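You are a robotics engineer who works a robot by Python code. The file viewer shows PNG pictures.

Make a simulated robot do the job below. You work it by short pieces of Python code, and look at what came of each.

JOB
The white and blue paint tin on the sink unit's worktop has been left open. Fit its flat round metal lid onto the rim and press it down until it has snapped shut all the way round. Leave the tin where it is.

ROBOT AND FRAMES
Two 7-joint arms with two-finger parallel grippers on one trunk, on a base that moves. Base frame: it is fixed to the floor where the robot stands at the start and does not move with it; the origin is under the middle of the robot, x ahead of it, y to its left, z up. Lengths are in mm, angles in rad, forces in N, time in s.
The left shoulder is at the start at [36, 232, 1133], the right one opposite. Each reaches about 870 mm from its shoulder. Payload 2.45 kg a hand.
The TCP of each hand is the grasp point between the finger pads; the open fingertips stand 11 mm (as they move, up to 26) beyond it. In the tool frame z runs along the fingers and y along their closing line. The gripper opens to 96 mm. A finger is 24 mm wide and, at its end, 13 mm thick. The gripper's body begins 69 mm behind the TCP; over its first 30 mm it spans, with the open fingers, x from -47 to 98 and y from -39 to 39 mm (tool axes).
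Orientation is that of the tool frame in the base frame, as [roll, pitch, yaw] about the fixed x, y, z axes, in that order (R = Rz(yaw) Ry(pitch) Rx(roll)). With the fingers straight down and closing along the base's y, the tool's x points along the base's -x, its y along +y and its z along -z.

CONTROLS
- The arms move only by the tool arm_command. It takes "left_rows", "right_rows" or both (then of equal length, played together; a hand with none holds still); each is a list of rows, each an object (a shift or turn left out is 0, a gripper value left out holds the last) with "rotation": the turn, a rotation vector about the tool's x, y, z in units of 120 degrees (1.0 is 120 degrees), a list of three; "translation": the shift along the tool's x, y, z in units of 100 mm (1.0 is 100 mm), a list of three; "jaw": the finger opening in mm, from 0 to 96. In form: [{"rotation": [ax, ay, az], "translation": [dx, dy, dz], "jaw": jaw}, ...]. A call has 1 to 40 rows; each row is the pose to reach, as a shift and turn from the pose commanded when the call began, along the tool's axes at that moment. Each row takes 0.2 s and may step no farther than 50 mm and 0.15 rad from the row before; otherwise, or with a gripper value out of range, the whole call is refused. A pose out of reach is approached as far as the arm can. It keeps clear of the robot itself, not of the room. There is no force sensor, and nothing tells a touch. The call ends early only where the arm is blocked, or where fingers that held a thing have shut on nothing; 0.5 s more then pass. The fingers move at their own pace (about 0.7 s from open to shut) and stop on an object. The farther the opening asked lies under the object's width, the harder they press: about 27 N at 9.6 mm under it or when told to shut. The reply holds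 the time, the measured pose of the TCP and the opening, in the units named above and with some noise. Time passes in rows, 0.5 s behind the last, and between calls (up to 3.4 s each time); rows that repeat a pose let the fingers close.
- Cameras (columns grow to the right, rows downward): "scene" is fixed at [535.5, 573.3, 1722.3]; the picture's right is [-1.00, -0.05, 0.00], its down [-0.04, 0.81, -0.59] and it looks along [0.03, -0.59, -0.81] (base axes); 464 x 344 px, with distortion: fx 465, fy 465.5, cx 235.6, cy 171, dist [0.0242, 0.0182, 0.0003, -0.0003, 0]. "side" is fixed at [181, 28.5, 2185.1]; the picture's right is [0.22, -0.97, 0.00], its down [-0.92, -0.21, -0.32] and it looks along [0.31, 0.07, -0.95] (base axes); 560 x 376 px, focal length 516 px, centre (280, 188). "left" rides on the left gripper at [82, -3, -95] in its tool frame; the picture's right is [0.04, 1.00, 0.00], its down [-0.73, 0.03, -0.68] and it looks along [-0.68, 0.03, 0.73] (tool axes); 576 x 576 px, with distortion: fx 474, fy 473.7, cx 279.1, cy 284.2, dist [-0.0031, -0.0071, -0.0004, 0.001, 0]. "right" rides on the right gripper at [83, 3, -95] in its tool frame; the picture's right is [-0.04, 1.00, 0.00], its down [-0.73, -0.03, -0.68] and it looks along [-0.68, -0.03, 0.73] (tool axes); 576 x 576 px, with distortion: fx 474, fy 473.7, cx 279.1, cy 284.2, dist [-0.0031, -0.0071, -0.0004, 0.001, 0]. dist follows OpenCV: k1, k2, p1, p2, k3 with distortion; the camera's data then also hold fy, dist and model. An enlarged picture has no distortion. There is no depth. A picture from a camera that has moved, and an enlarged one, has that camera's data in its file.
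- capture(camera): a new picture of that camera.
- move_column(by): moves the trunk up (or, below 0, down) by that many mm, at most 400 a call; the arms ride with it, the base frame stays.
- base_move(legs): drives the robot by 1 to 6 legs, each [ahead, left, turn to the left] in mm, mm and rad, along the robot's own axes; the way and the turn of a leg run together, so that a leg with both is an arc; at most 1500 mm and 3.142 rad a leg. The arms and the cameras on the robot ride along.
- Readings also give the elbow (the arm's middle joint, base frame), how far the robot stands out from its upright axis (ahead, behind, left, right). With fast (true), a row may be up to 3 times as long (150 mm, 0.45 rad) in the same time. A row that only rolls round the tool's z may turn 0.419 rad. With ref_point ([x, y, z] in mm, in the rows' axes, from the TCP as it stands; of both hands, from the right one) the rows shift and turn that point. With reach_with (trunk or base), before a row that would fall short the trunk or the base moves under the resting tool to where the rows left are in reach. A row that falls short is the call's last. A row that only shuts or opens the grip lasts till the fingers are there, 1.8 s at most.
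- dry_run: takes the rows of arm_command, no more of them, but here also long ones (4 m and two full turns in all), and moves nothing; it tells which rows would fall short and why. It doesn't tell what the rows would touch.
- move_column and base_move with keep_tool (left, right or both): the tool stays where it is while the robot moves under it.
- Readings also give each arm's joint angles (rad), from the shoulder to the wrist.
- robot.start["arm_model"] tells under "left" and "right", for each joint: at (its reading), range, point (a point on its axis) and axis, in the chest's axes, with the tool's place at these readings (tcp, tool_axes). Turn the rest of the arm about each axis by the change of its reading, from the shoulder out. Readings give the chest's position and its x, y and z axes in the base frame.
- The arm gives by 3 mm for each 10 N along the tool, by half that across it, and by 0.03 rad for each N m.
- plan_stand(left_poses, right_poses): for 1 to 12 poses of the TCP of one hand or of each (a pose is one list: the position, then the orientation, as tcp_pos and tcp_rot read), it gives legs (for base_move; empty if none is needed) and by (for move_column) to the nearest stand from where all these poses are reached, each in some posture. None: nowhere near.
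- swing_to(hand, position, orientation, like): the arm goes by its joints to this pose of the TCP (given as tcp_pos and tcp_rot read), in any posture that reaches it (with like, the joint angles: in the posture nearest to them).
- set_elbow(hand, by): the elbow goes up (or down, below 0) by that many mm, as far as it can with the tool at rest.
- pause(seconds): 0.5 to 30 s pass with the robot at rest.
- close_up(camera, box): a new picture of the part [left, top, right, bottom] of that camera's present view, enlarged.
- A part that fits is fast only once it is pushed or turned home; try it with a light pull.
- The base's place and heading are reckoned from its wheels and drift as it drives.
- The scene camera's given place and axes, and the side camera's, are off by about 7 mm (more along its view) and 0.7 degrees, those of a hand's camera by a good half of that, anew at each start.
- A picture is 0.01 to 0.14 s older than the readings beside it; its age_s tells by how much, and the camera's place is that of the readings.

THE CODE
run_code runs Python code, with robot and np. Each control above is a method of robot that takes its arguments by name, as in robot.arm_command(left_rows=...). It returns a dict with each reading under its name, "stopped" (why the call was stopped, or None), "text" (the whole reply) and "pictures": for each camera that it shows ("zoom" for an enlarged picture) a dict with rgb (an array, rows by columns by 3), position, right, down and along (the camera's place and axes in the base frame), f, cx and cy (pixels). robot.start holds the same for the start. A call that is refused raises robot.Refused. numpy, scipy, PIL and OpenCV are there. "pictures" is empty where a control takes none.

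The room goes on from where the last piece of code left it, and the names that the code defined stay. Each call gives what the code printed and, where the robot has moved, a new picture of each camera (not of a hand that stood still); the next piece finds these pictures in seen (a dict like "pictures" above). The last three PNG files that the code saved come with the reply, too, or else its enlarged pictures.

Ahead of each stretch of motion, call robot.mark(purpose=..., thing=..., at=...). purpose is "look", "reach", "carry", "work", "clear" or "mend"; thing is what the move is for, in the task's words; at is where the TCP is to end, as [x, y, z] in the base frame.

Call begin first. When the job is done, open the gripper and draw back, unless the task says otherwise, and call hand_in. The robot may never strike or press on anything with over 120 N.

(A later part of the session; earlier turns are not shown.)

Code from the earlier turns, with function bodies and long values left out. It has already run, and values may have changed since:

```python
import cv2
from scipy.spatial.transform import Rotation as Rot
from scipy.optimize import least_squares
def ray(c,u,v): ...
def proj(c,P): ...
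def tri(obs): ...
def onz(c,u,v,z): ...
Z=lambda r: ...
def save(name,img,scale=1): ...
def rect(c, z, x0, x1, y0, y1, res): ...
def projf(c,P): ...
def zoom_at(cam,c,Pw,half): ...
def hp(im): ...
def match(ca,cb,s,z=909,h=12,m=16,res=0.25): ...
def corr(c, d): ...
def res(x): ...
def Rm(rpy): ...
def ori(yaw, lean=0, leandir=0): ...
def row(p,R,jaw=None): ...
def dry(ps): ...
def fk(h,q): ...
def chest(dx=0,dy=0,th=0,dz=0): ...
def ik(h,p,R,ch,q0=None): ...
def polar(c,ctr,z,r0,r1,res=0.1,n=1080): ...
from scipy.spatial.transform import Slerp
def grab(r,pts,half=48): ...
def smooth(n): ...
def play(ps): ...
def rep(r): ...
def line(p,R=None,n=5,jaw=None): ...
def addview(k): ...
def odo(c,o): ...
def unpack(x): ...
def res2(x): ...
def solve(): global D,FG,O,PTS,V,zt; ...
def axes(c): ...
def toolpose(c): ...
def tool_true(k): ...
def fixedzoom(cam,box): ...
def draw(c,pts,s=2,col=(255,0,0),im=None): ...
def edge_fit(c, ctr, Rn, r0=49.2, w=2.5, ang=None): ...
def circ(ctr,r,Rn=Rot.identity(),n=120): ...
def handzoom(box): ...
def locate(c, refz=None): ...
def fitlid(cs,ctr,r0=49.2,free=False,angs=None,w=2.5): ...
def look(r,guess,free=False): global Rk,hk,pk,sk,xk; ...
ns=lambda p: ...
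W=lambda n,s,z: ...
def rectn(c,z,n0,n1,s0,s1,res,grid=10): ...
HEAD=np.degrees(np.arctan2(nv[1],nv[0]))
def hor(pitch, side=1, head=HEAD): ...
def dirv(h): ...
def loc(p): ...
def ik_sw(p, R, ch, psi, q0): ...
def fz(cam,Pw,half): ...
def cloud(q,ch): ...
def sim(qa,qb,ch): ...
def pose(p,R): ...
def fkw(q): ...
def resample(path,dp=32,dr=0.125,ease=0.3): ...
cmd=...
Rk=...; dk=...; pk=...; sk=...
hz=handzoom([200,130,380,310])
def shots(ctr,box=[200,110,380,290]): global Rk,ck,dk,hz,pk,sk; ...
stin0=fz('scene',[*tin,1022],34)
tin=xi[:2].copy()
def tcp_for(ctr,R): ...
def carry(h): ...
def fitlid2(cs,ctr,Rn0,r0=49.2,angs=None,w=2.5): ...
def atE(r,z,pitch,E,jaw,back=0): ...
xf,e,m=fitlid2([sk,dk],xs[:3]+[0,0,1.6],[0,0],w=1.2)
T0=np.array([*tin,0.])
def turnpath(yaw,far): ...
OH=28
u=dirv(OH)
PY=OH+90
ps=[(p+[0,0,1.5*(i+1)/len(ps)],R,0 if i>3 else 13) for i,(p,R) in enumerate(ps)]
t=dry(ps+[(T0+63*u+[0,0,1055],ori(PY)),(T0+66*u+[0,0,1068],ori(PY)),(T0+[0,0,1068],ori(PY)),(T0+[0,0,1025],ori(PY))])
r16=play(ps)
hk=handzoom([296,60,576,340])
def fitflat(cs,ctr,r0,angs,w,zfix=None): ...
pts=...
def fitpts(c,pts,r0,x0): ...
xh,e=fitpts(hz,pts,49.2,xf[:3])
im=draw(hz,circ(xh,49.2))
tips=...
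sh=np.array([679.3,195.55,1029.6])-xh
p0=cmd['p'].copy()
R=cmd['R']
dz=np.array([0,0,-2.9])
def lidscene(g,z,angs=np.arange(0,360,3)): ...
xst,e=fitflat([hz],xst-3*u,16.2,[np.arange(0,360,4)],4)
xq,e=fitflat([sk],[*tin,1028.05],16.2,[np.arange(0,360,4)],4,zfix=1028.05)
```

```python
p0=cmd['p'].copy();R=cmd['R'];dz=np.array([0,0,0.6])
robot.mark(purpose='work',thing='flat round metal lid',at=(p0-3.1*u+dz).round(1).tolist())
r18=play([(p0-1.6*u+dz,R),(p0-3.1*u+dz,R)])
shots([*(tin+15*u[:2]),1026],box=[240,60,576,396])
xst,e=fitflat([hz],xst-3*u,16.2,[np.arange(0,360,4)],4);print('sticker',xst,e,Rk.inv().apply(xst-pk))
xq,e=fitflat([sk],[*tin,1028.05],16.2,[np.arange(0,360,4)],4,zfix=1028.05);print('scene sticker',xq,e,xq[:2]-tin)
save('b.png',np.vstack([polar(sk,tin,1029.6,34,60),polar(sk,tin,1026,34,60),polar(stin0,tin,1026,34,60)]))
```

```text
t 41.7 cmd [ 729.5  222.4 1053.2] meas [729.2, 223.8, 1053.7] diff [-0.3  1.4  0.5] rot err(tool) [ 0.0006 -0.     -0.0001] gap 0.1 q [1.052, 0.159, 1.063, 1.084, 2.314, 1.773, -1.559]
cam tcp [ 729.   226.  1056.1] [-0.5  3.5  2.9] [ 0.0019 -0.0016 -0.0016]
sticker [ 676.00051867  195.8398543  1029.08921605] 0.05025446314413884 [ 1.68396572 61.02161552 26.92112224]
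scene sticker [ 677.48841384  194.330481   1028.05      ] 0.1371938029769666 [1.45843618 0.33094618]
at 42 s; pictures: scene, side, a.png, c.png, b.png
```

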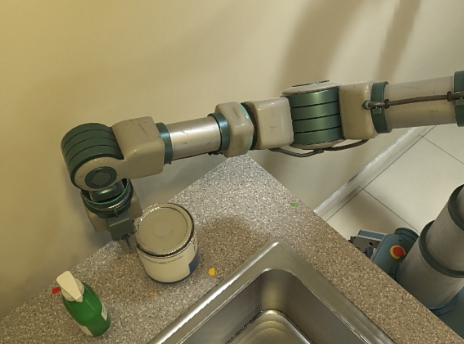

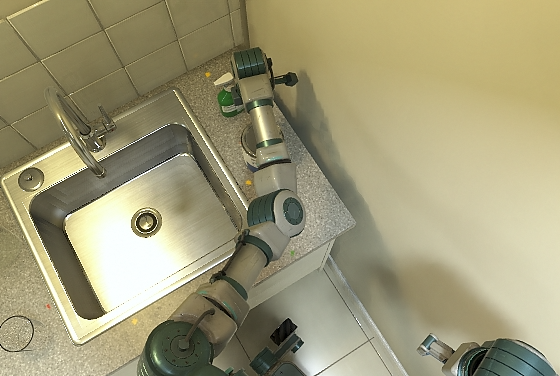

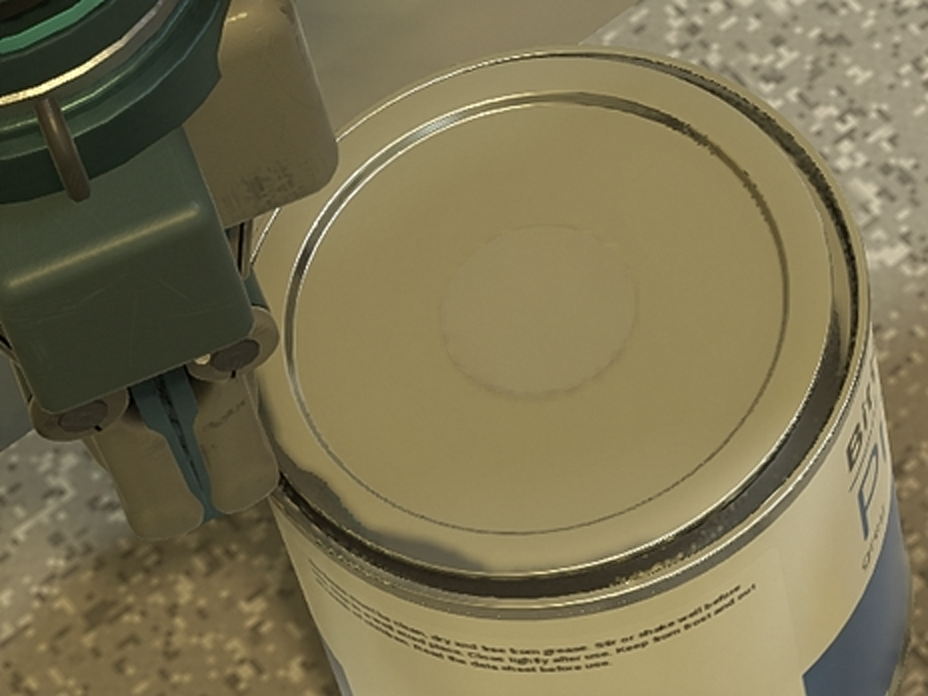

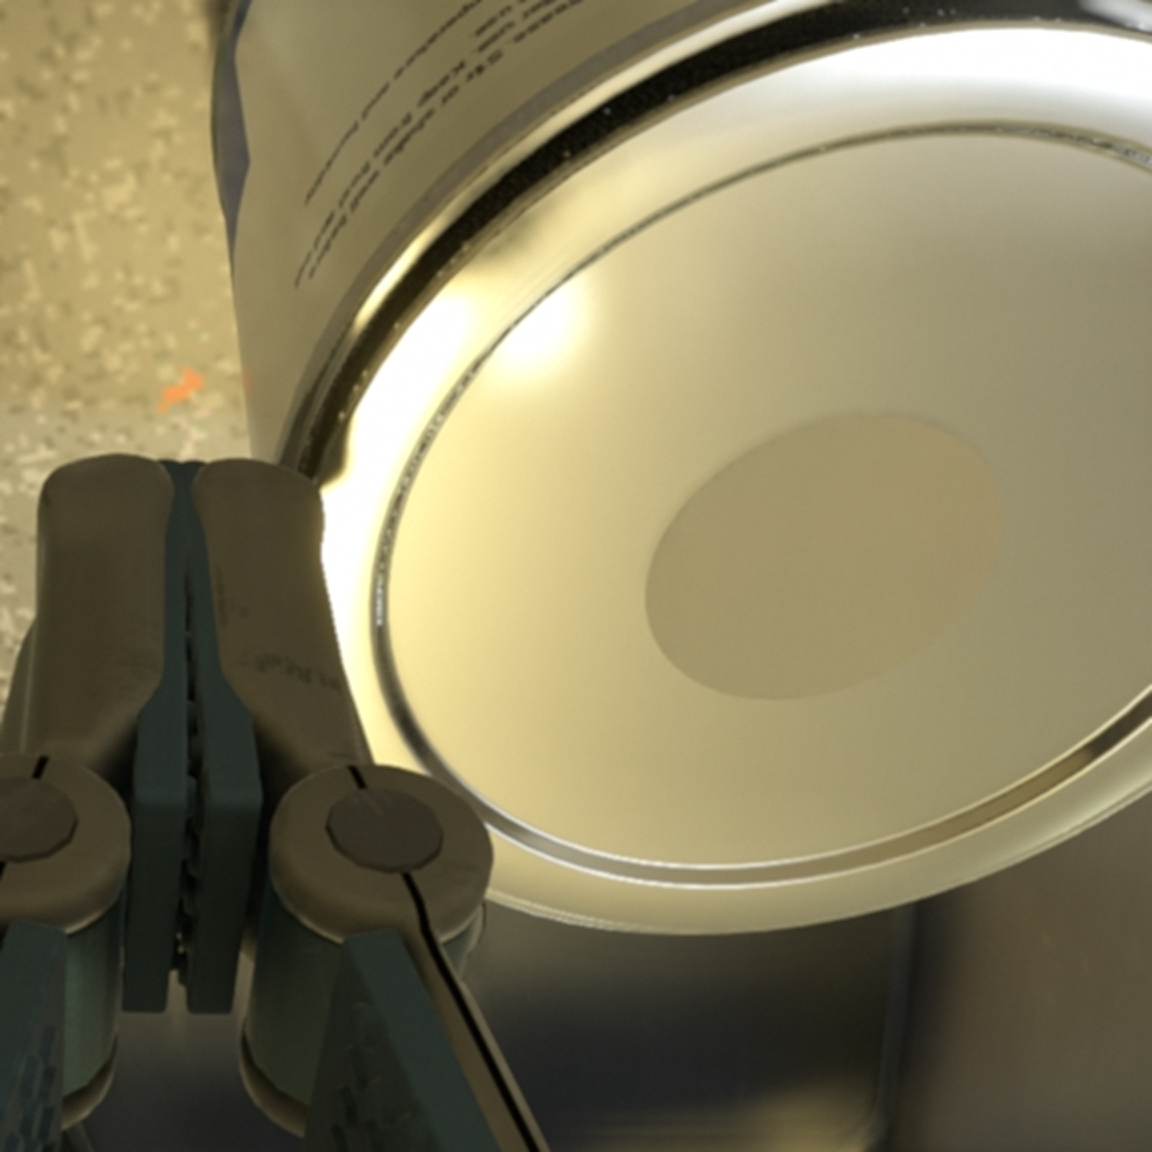

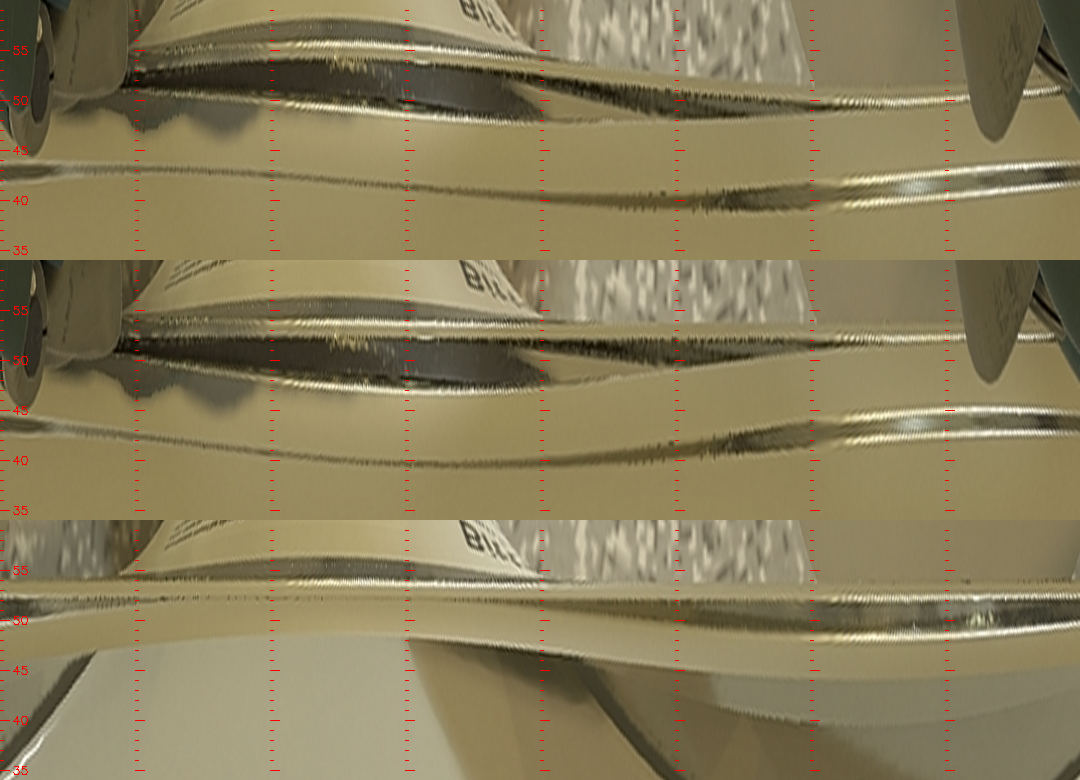

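```python
p0=cmd['p'].copy();R=cmd['R']
CC=p0+R.apply([1.68,61.0,0])-[1.46,0.33,0];CC[2]=p0[2]+2.2;print(CC)
up=lambda z:np.array([0,0,z])
robot.mark(purpose='work',thing='flat round metal lid',at=CC.round(1).tolist())
ps=[(p0-0.8*u+up(-0.7),R),(p0-0.9*u+up(-0.7),R),(p0+1.5*u+up(4),R),(p0-3*u+up(13),R),(CC+42*u+up(14),R),(CC+22*u+up(14),R),(CC+6*u+up(11),R),(CC+up(5),R)]
r19=play(ps)
shots([*tin,1026],box=[110,60,480,430])
xq,e=fitflat([sk],[*tin,1029.6],49.2,[np.arange(20,170,3)],1.5,zfix=1029.6);print('scene flange',xq,e,xq[:2]-tin)
hpre=hz;spre=sk;ppre=pk
```

```text
[ 675.00551085  191.99839423 1055.4       ]
t 43.6 cmd [ 675.   192.  1060.4] meas [674.2, 191.9, 1061.4] diff [-0.8 -0.1  1. ] rot err(tool) [ 0.0026 -0.     -0.0001] gap 0.1 q [1.08, -0.079, 1.208, 1.417, 2.117, 1.773, -1.724]
cam tcp [ 675.2  193.9 1060.5] [0.2 1.9 0.1] [ 0.0024  0.0001 -0.0005]
scene flange [ 676.29556157  194.34485564 1029.6       ] 0.051292789599749256 [0.26558391 0.34532082]
at 44 s; pictures: scene, left, side, a.png, b.png, c.png
```

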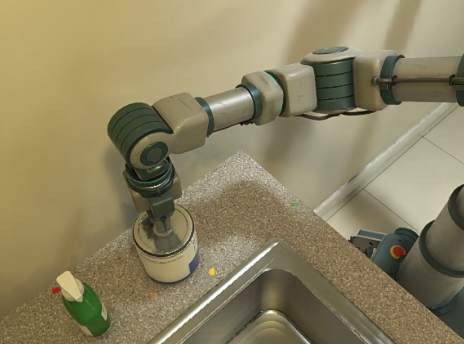

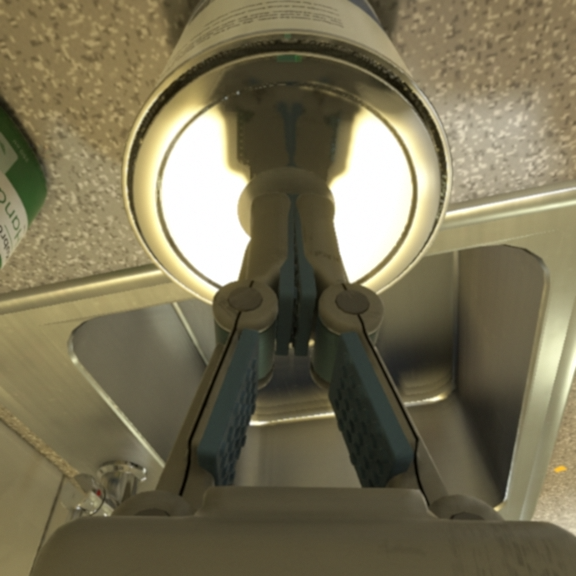

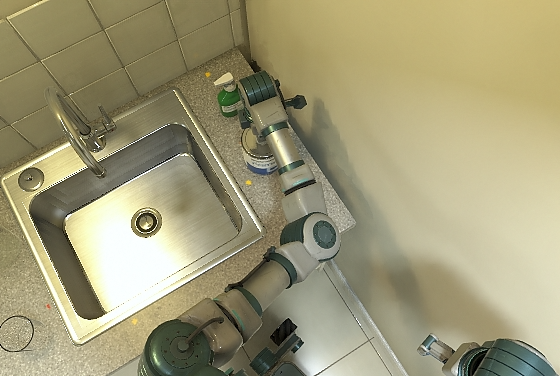

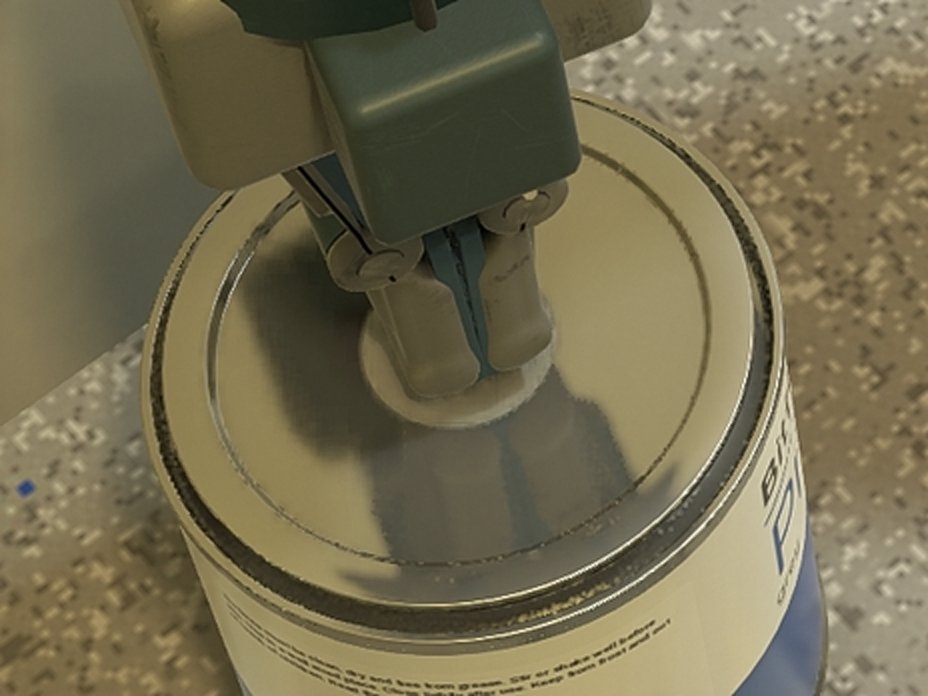

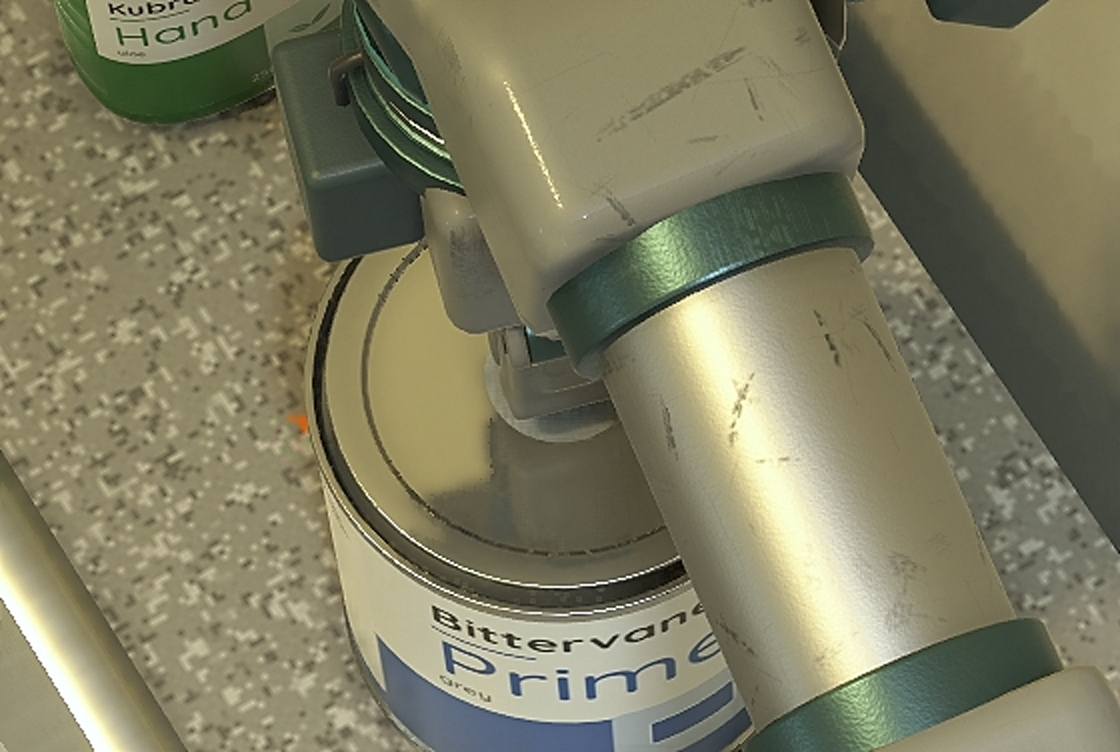

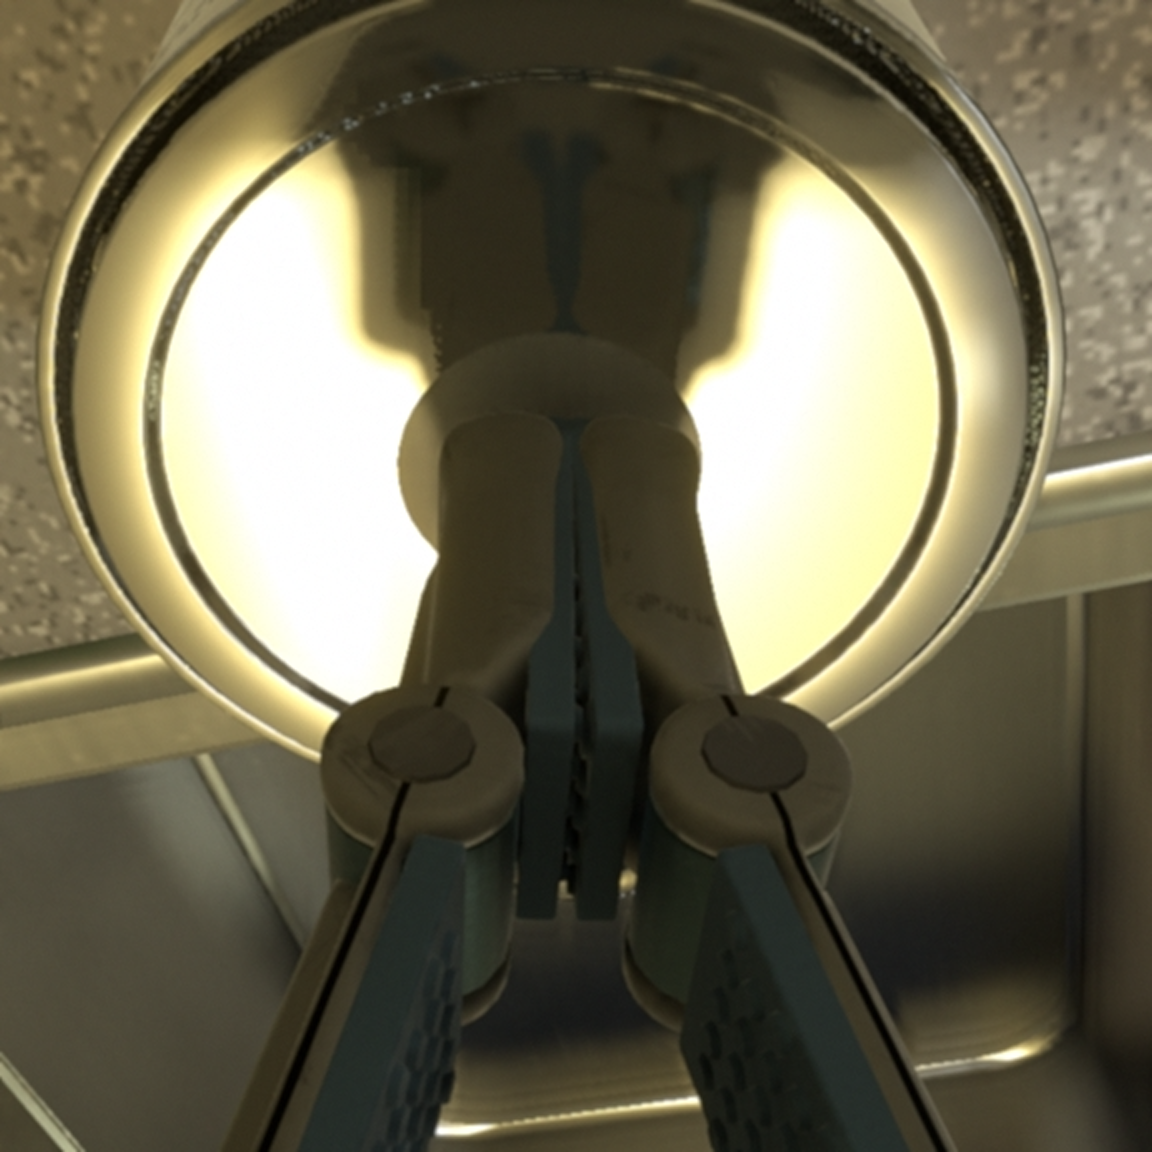

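```python
CC=CC+1.0*u
robot.mark(purpose='work',thing='flat round metal lid',at=(CC-up(3)).round(1).tolist())
r20=play([(CC+up(z),R) for z in (1,-2,-5,-8,-11)])
def check():
    global sk,dk,hz,xq
    shots([*tin,1026],box=[100,10,480,390])
    xq,e=fitflat([sk,dk],[*tin,1029],49.2,[np.arange(20,190,3),np.arange(70,200,3)],1.5);print('flange',xq.round(2),round(e,2),(xq[:2]-tin).round(2))
    save('b.png',np.vstack([polar(spre,tin,1026,36,60),polar(sk,tin,1026,36,60),polar(dk,tin,1026,36,60)]))
check();print(r20['chest position'],r20['left_elbow'])
```

```text
t 44.9 cmd [ 675.9  192.5 1044.4] meas [673.4, 194.6, 1054.8] diff [-2.5  2.1 10.4] rot err(tool) [ 0.0096 -0.     -0.0011] gap 0.1 q [1.073, -0.072, 1.215, 1.395, 2.128, 1.751, -1.712]
cam tcp [ 676.5  195.1 1055. ] [ 0.6  2.6 10.6] [ 0.0111  0.0005 -0.0024]
flange [ 676.34  194.03 1028.92] 0.05 [0.31 0.03]
[2.0, -3.3, 1372.9] [402.0, 33.2, 1221.5]
at 45 s; pictures: scene, right, left, side, a.png, c.png, b.png
```

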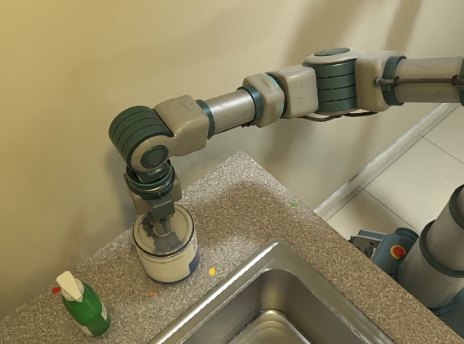

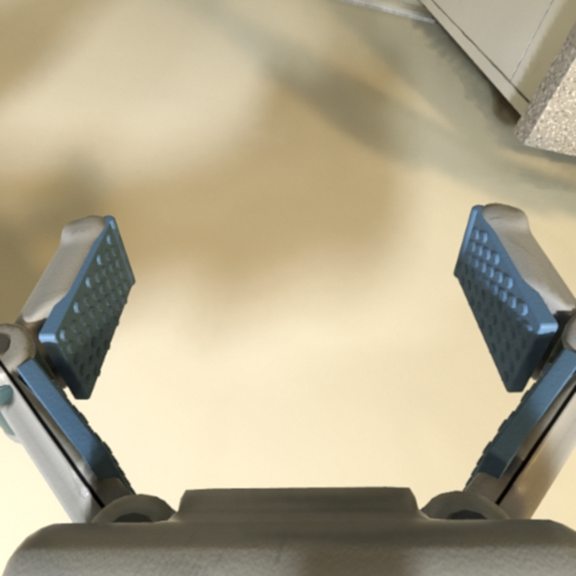

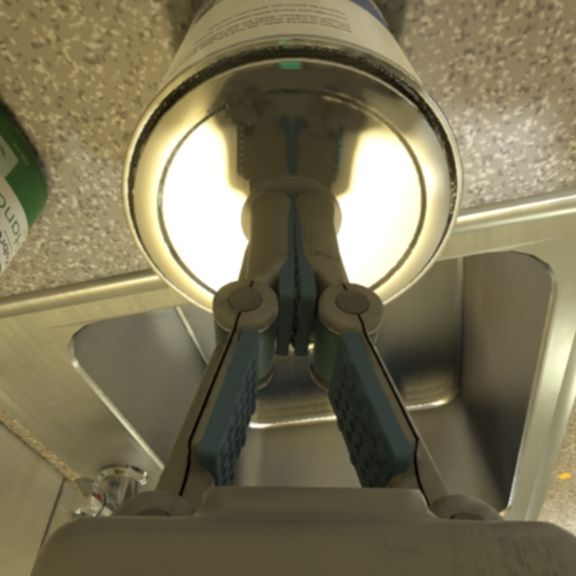

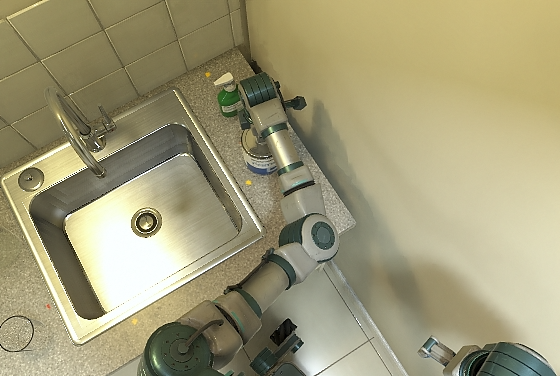

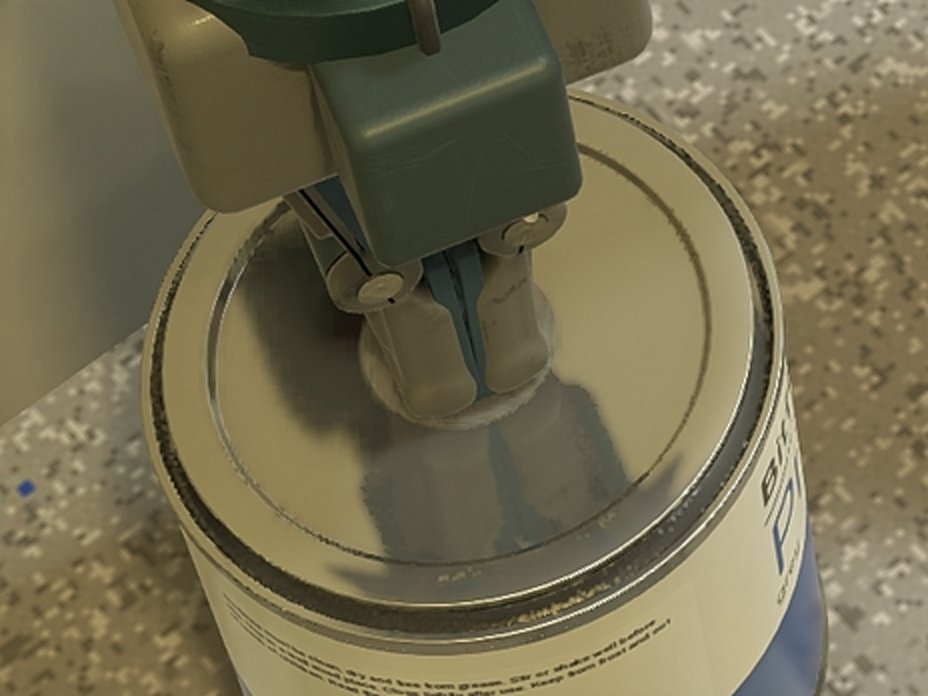

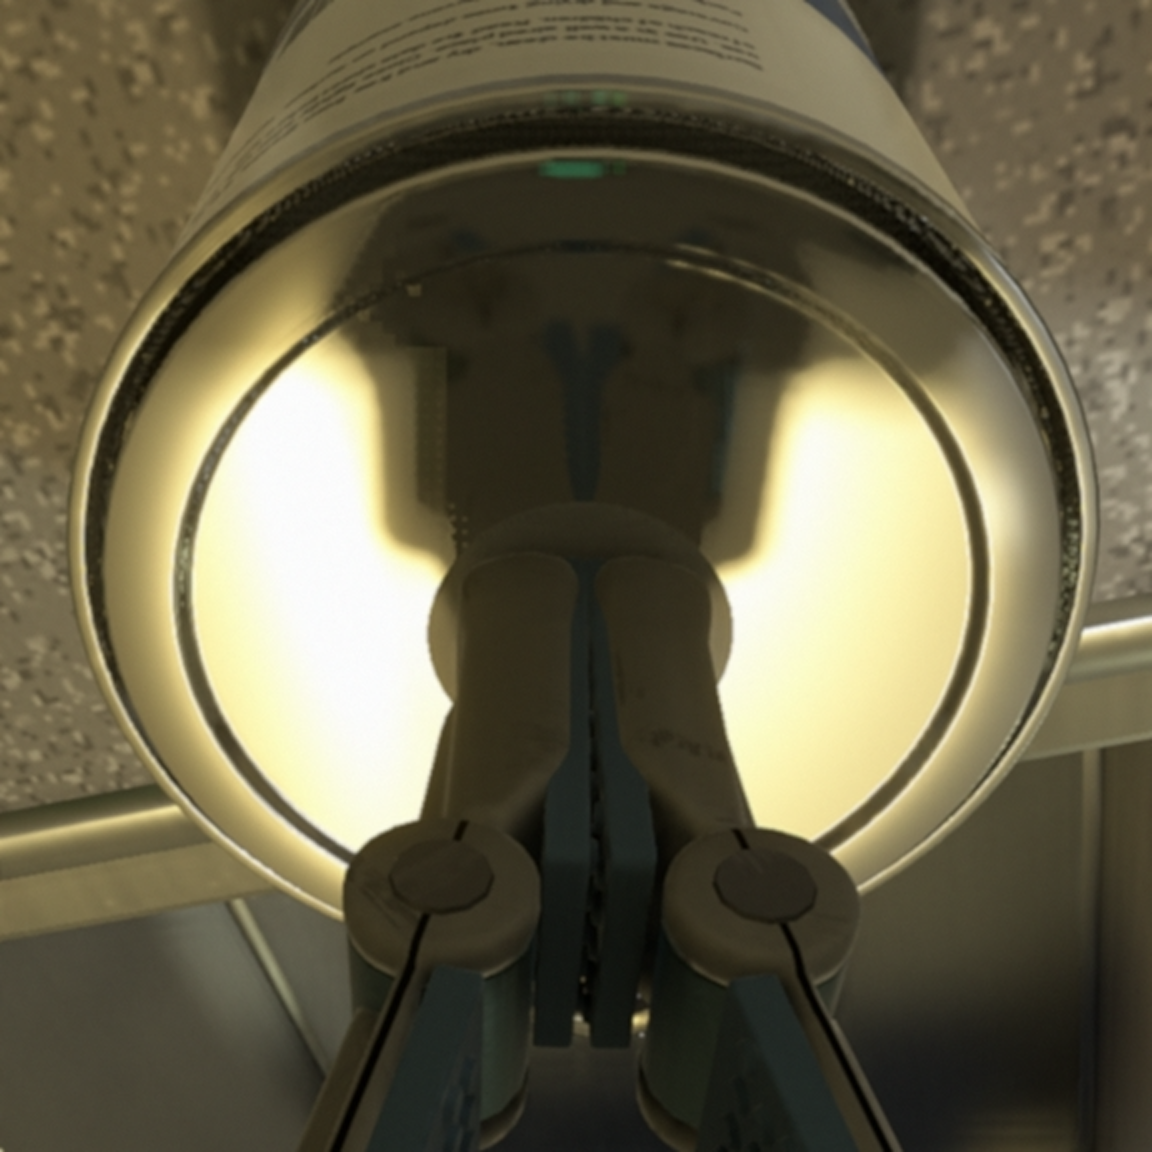

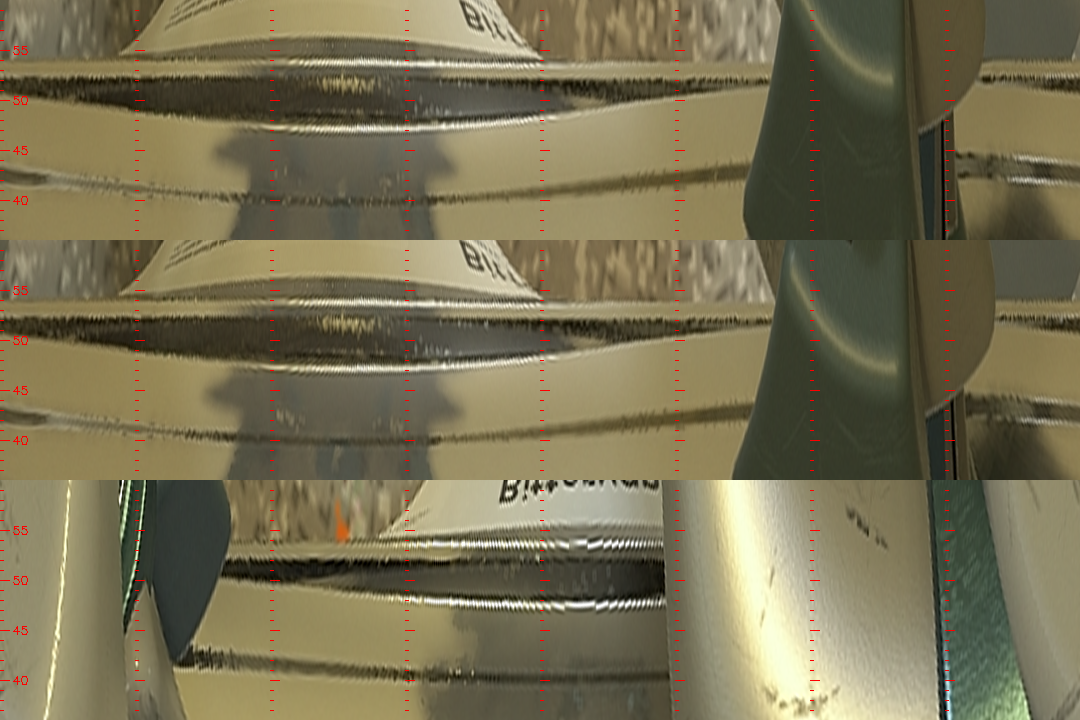

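```python
robot.mark(purpose='work',thing='flat round metal lid',at=(CC-up(3)).round(1).tolist())
r21=play([(CC+up(z),R) for z in (-14,-17,-20)])
check();print(r21['chest position'],r21['left_elbow'],r21['robot x, y, heading'])
```

```text
t 45.7 cmd [ 675.9  192.5 1035.4] meas [673.2, 194.4, 1054.6] diff [-2.7  1.9 19.2] rot err(tool) [ 0.0186  0.002  -0.0001] gap 0.1 q [1.072, -0.068, 1.216, 1.388, 2.131, 1.738, -1.707]
cam tcp [ 675.   195.9 1055. ] [-0.9  3.4 19.6] [ 0.0215 -0.0008 -0.0014]
flange [ 676.33  193.99 1028.9 ] 0.06 [ 0.3  -0.01]
[-3.1, -3.5, 1373.3] [403.2, 31.9, 1220.0] [-0.3, 2.0, -0.545]
at 46 s; pictures: scene, side, a.png, c.png, b.png
```

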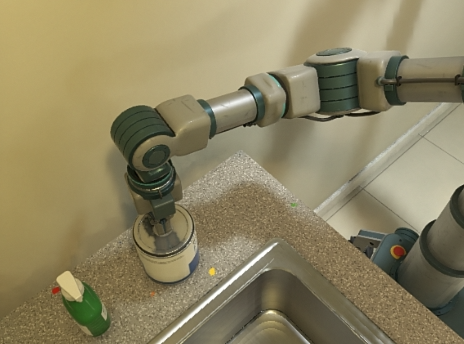

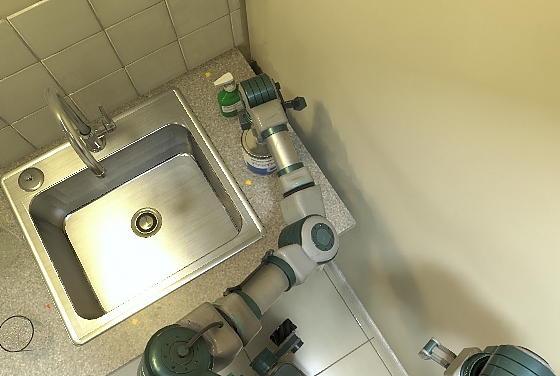

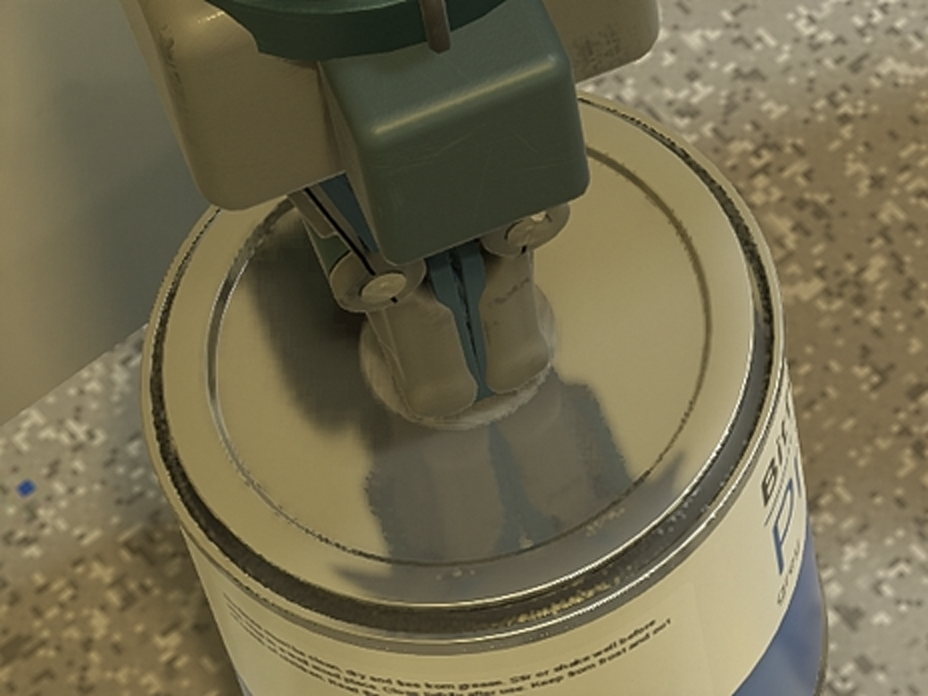

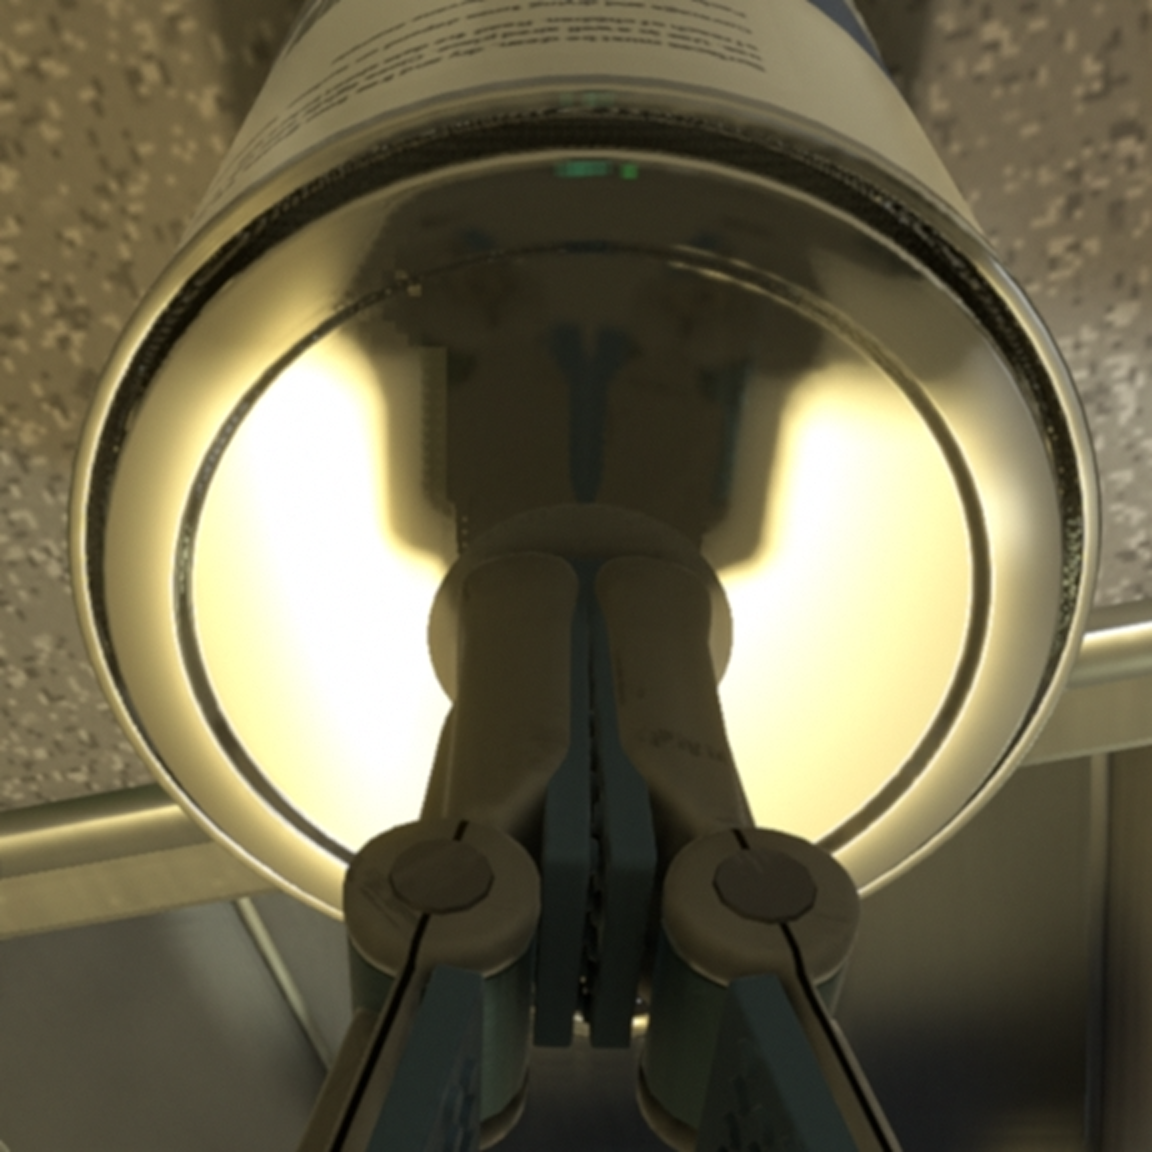

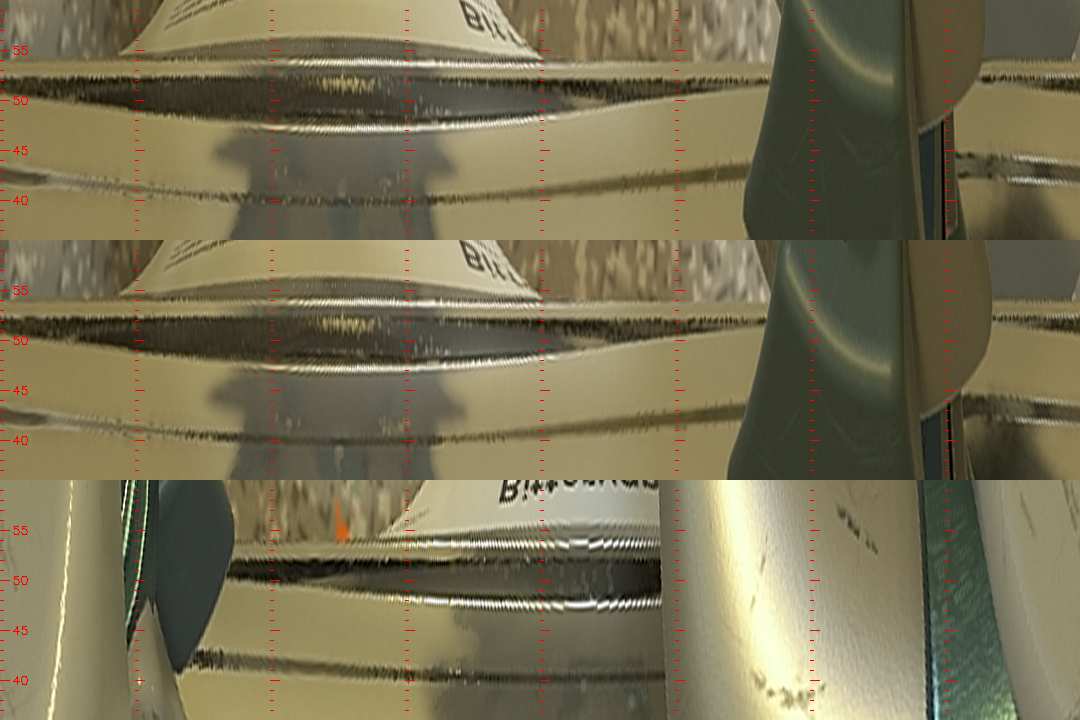

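```python
def radial(c,z,r0,r1,a0,a1):
    th=np.radians(np.arange(a0,a1,0.25));rs=np.arange(r0,r1,0.02)
    Rr,Th=np.meshgrid(rs,th,indexing='ij')
    Pw=np.stack([tin[0]+(Rr*np.cos(Th)).ravel(),tin[1]+(Rr*np.sin(Th)).ravel(),np.full(Rr.size,z)],1)
    uv=projf(c,Pw).reshape(*Rr.shape,2).astype(np.float32)
    g=cv2.GaussianBlur(cv2.cvtColor(c['rgb'],cv2.COLOR_RGB2GRAY).astype(np.float32),(0,0),0.8)
    return np.diff(cv2.remap(g,uv[...,0],uv[...,1],cv2.INTER_CUBIC),axis=0)
def shift(ca,cb,r0,r1,a):
    A_=cv2.GaussianBlur(radial(ca,1026,r0,r1,a-10,a+10),(0,0),4);B_=cv2.GaussianBlur(radial(cb,1026,r0-4,r1+4,a-10,a+10),(0,0),4)
    r=cv2.matchTemplate(B_,A_,cv2.TM_CCOEFF_NORMED)[:,0];return round(r.argmax()*0.02-4,2)
def cmpv(ca,cb):
    An=(0,30,60,120,150,180,210,345)
    print('lid',[shift(ca,cb,38,46,a) for a in An]);print('tin',[shift(ca,cb,52.5,57,a) for a in An])
cmpv(spre,sk);s65=sk
def rimseq(angs,yaw,rr=38,depth=18):
    out=[]
    for a in angs:
        c=CC+rr*dirv(a);out+=[(c+up(7),ori(yaw)),(c-up(depth+6),ori(yaw)),(c+up(7),ori(yaw))]
    return out
for yaw in (95,85,75):
    print(yaw,dry([(CC+up(7),R)]+rimseq([HEAD+a for a in (120,180,240,300,0,60)],yaw)))
```

```text
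lid [np.float64(-0.02), np.float64(-0.02), np.float64(0.0), np.float64(0.02), np.float64(0.0), np.float64(0.02), np.float64(-0.02), np.float64(-0.02)]
tin [np.float64(0.02), np.float64(-0.02), np.float64(-0.02), np.float64(0.0), np.float64(0.02), np.float64(0.02), np.float64(0.02), np.float64(0.02)]
95 every row is in reach
85 every row is in reach
75 every row is in reach
at 46 s; pictures: scene, side
```

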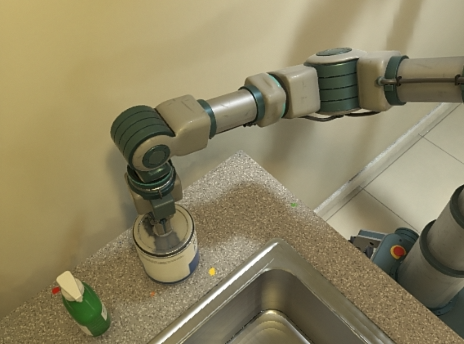

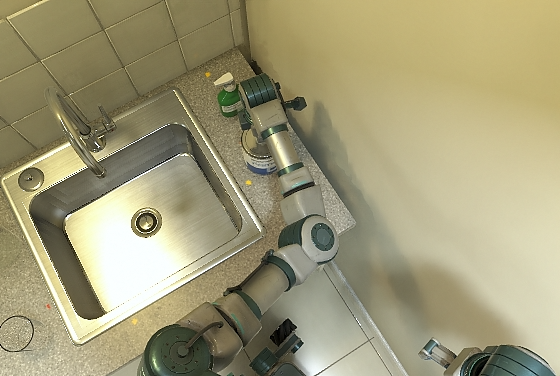

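```python
def rimpress(a,yaw,depth=18,rr=38,n=3):
    p0=cmd['p'].copy();R0=cmd['R'];b=np.array([p0[0],p0[1],CC[2]]);c=CC+rr*dirv(a);R1=ori(yaw)
    sl=Slerp([0,1],Rot.concatenate([R0,R1]));z0=p0[2]-CC[2]
    ps=[(b+up(z0*0.45),R0),(b+up(4),R0)]
    for s in smooth(n): ps.append((b+(c-b)*s+up(4+6*np.sin(np.pi*min(s,1)**0.7)),sl(min(s,1))))
    ps+=[(c+up(z),R1) for z in (-1,-0.36*depth,-0.7*depth,-depth)]
    robot.mark(purpose='work',thing='flat round metal lid',at=c.round(1).tolist())
    return play(ps)
r22=rimpress(HEAD+60,100,n=4)
check();cmpv(spre,sk)
```

```text
t 48.0 cmd [ 666.3  229.2 1037.4] meas [665.5, 229.7, 1053.7] diff [-0.8  0.5 16.3] rot err(tool) [ 0.0176 -0.002  -0.0042] gap 0.1 q [1.065, -0.028, 1.251, 1.435, 2.133, 1.751, -2.11]
cam tcp [ 665.4  230.4 1055.9] [-0.9  1.2 18.5] [ 0.0207 -0.0035 -0.0065]
flange [ 676.29  194.07 1028.85] 0.11 [0.26 0.07]
lid [np.float64(-1.86), np.float64(-0.02), np.float64(0.02), np.float64(-1.84), np.float64(0.2), np.float64(0.1), np.float64(0.04), np.float64(-0.4)]
tin [np.float64(-0.1), np.float64(-0.1), np.float64(-0.02), np.float64(0.04), np.float64(0.04), np.float64(0.06), np.float64(0.06), np.float64(-0.4)]
at 48 s; pictures: scene, left, side, a.png, c.png, b.png
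```

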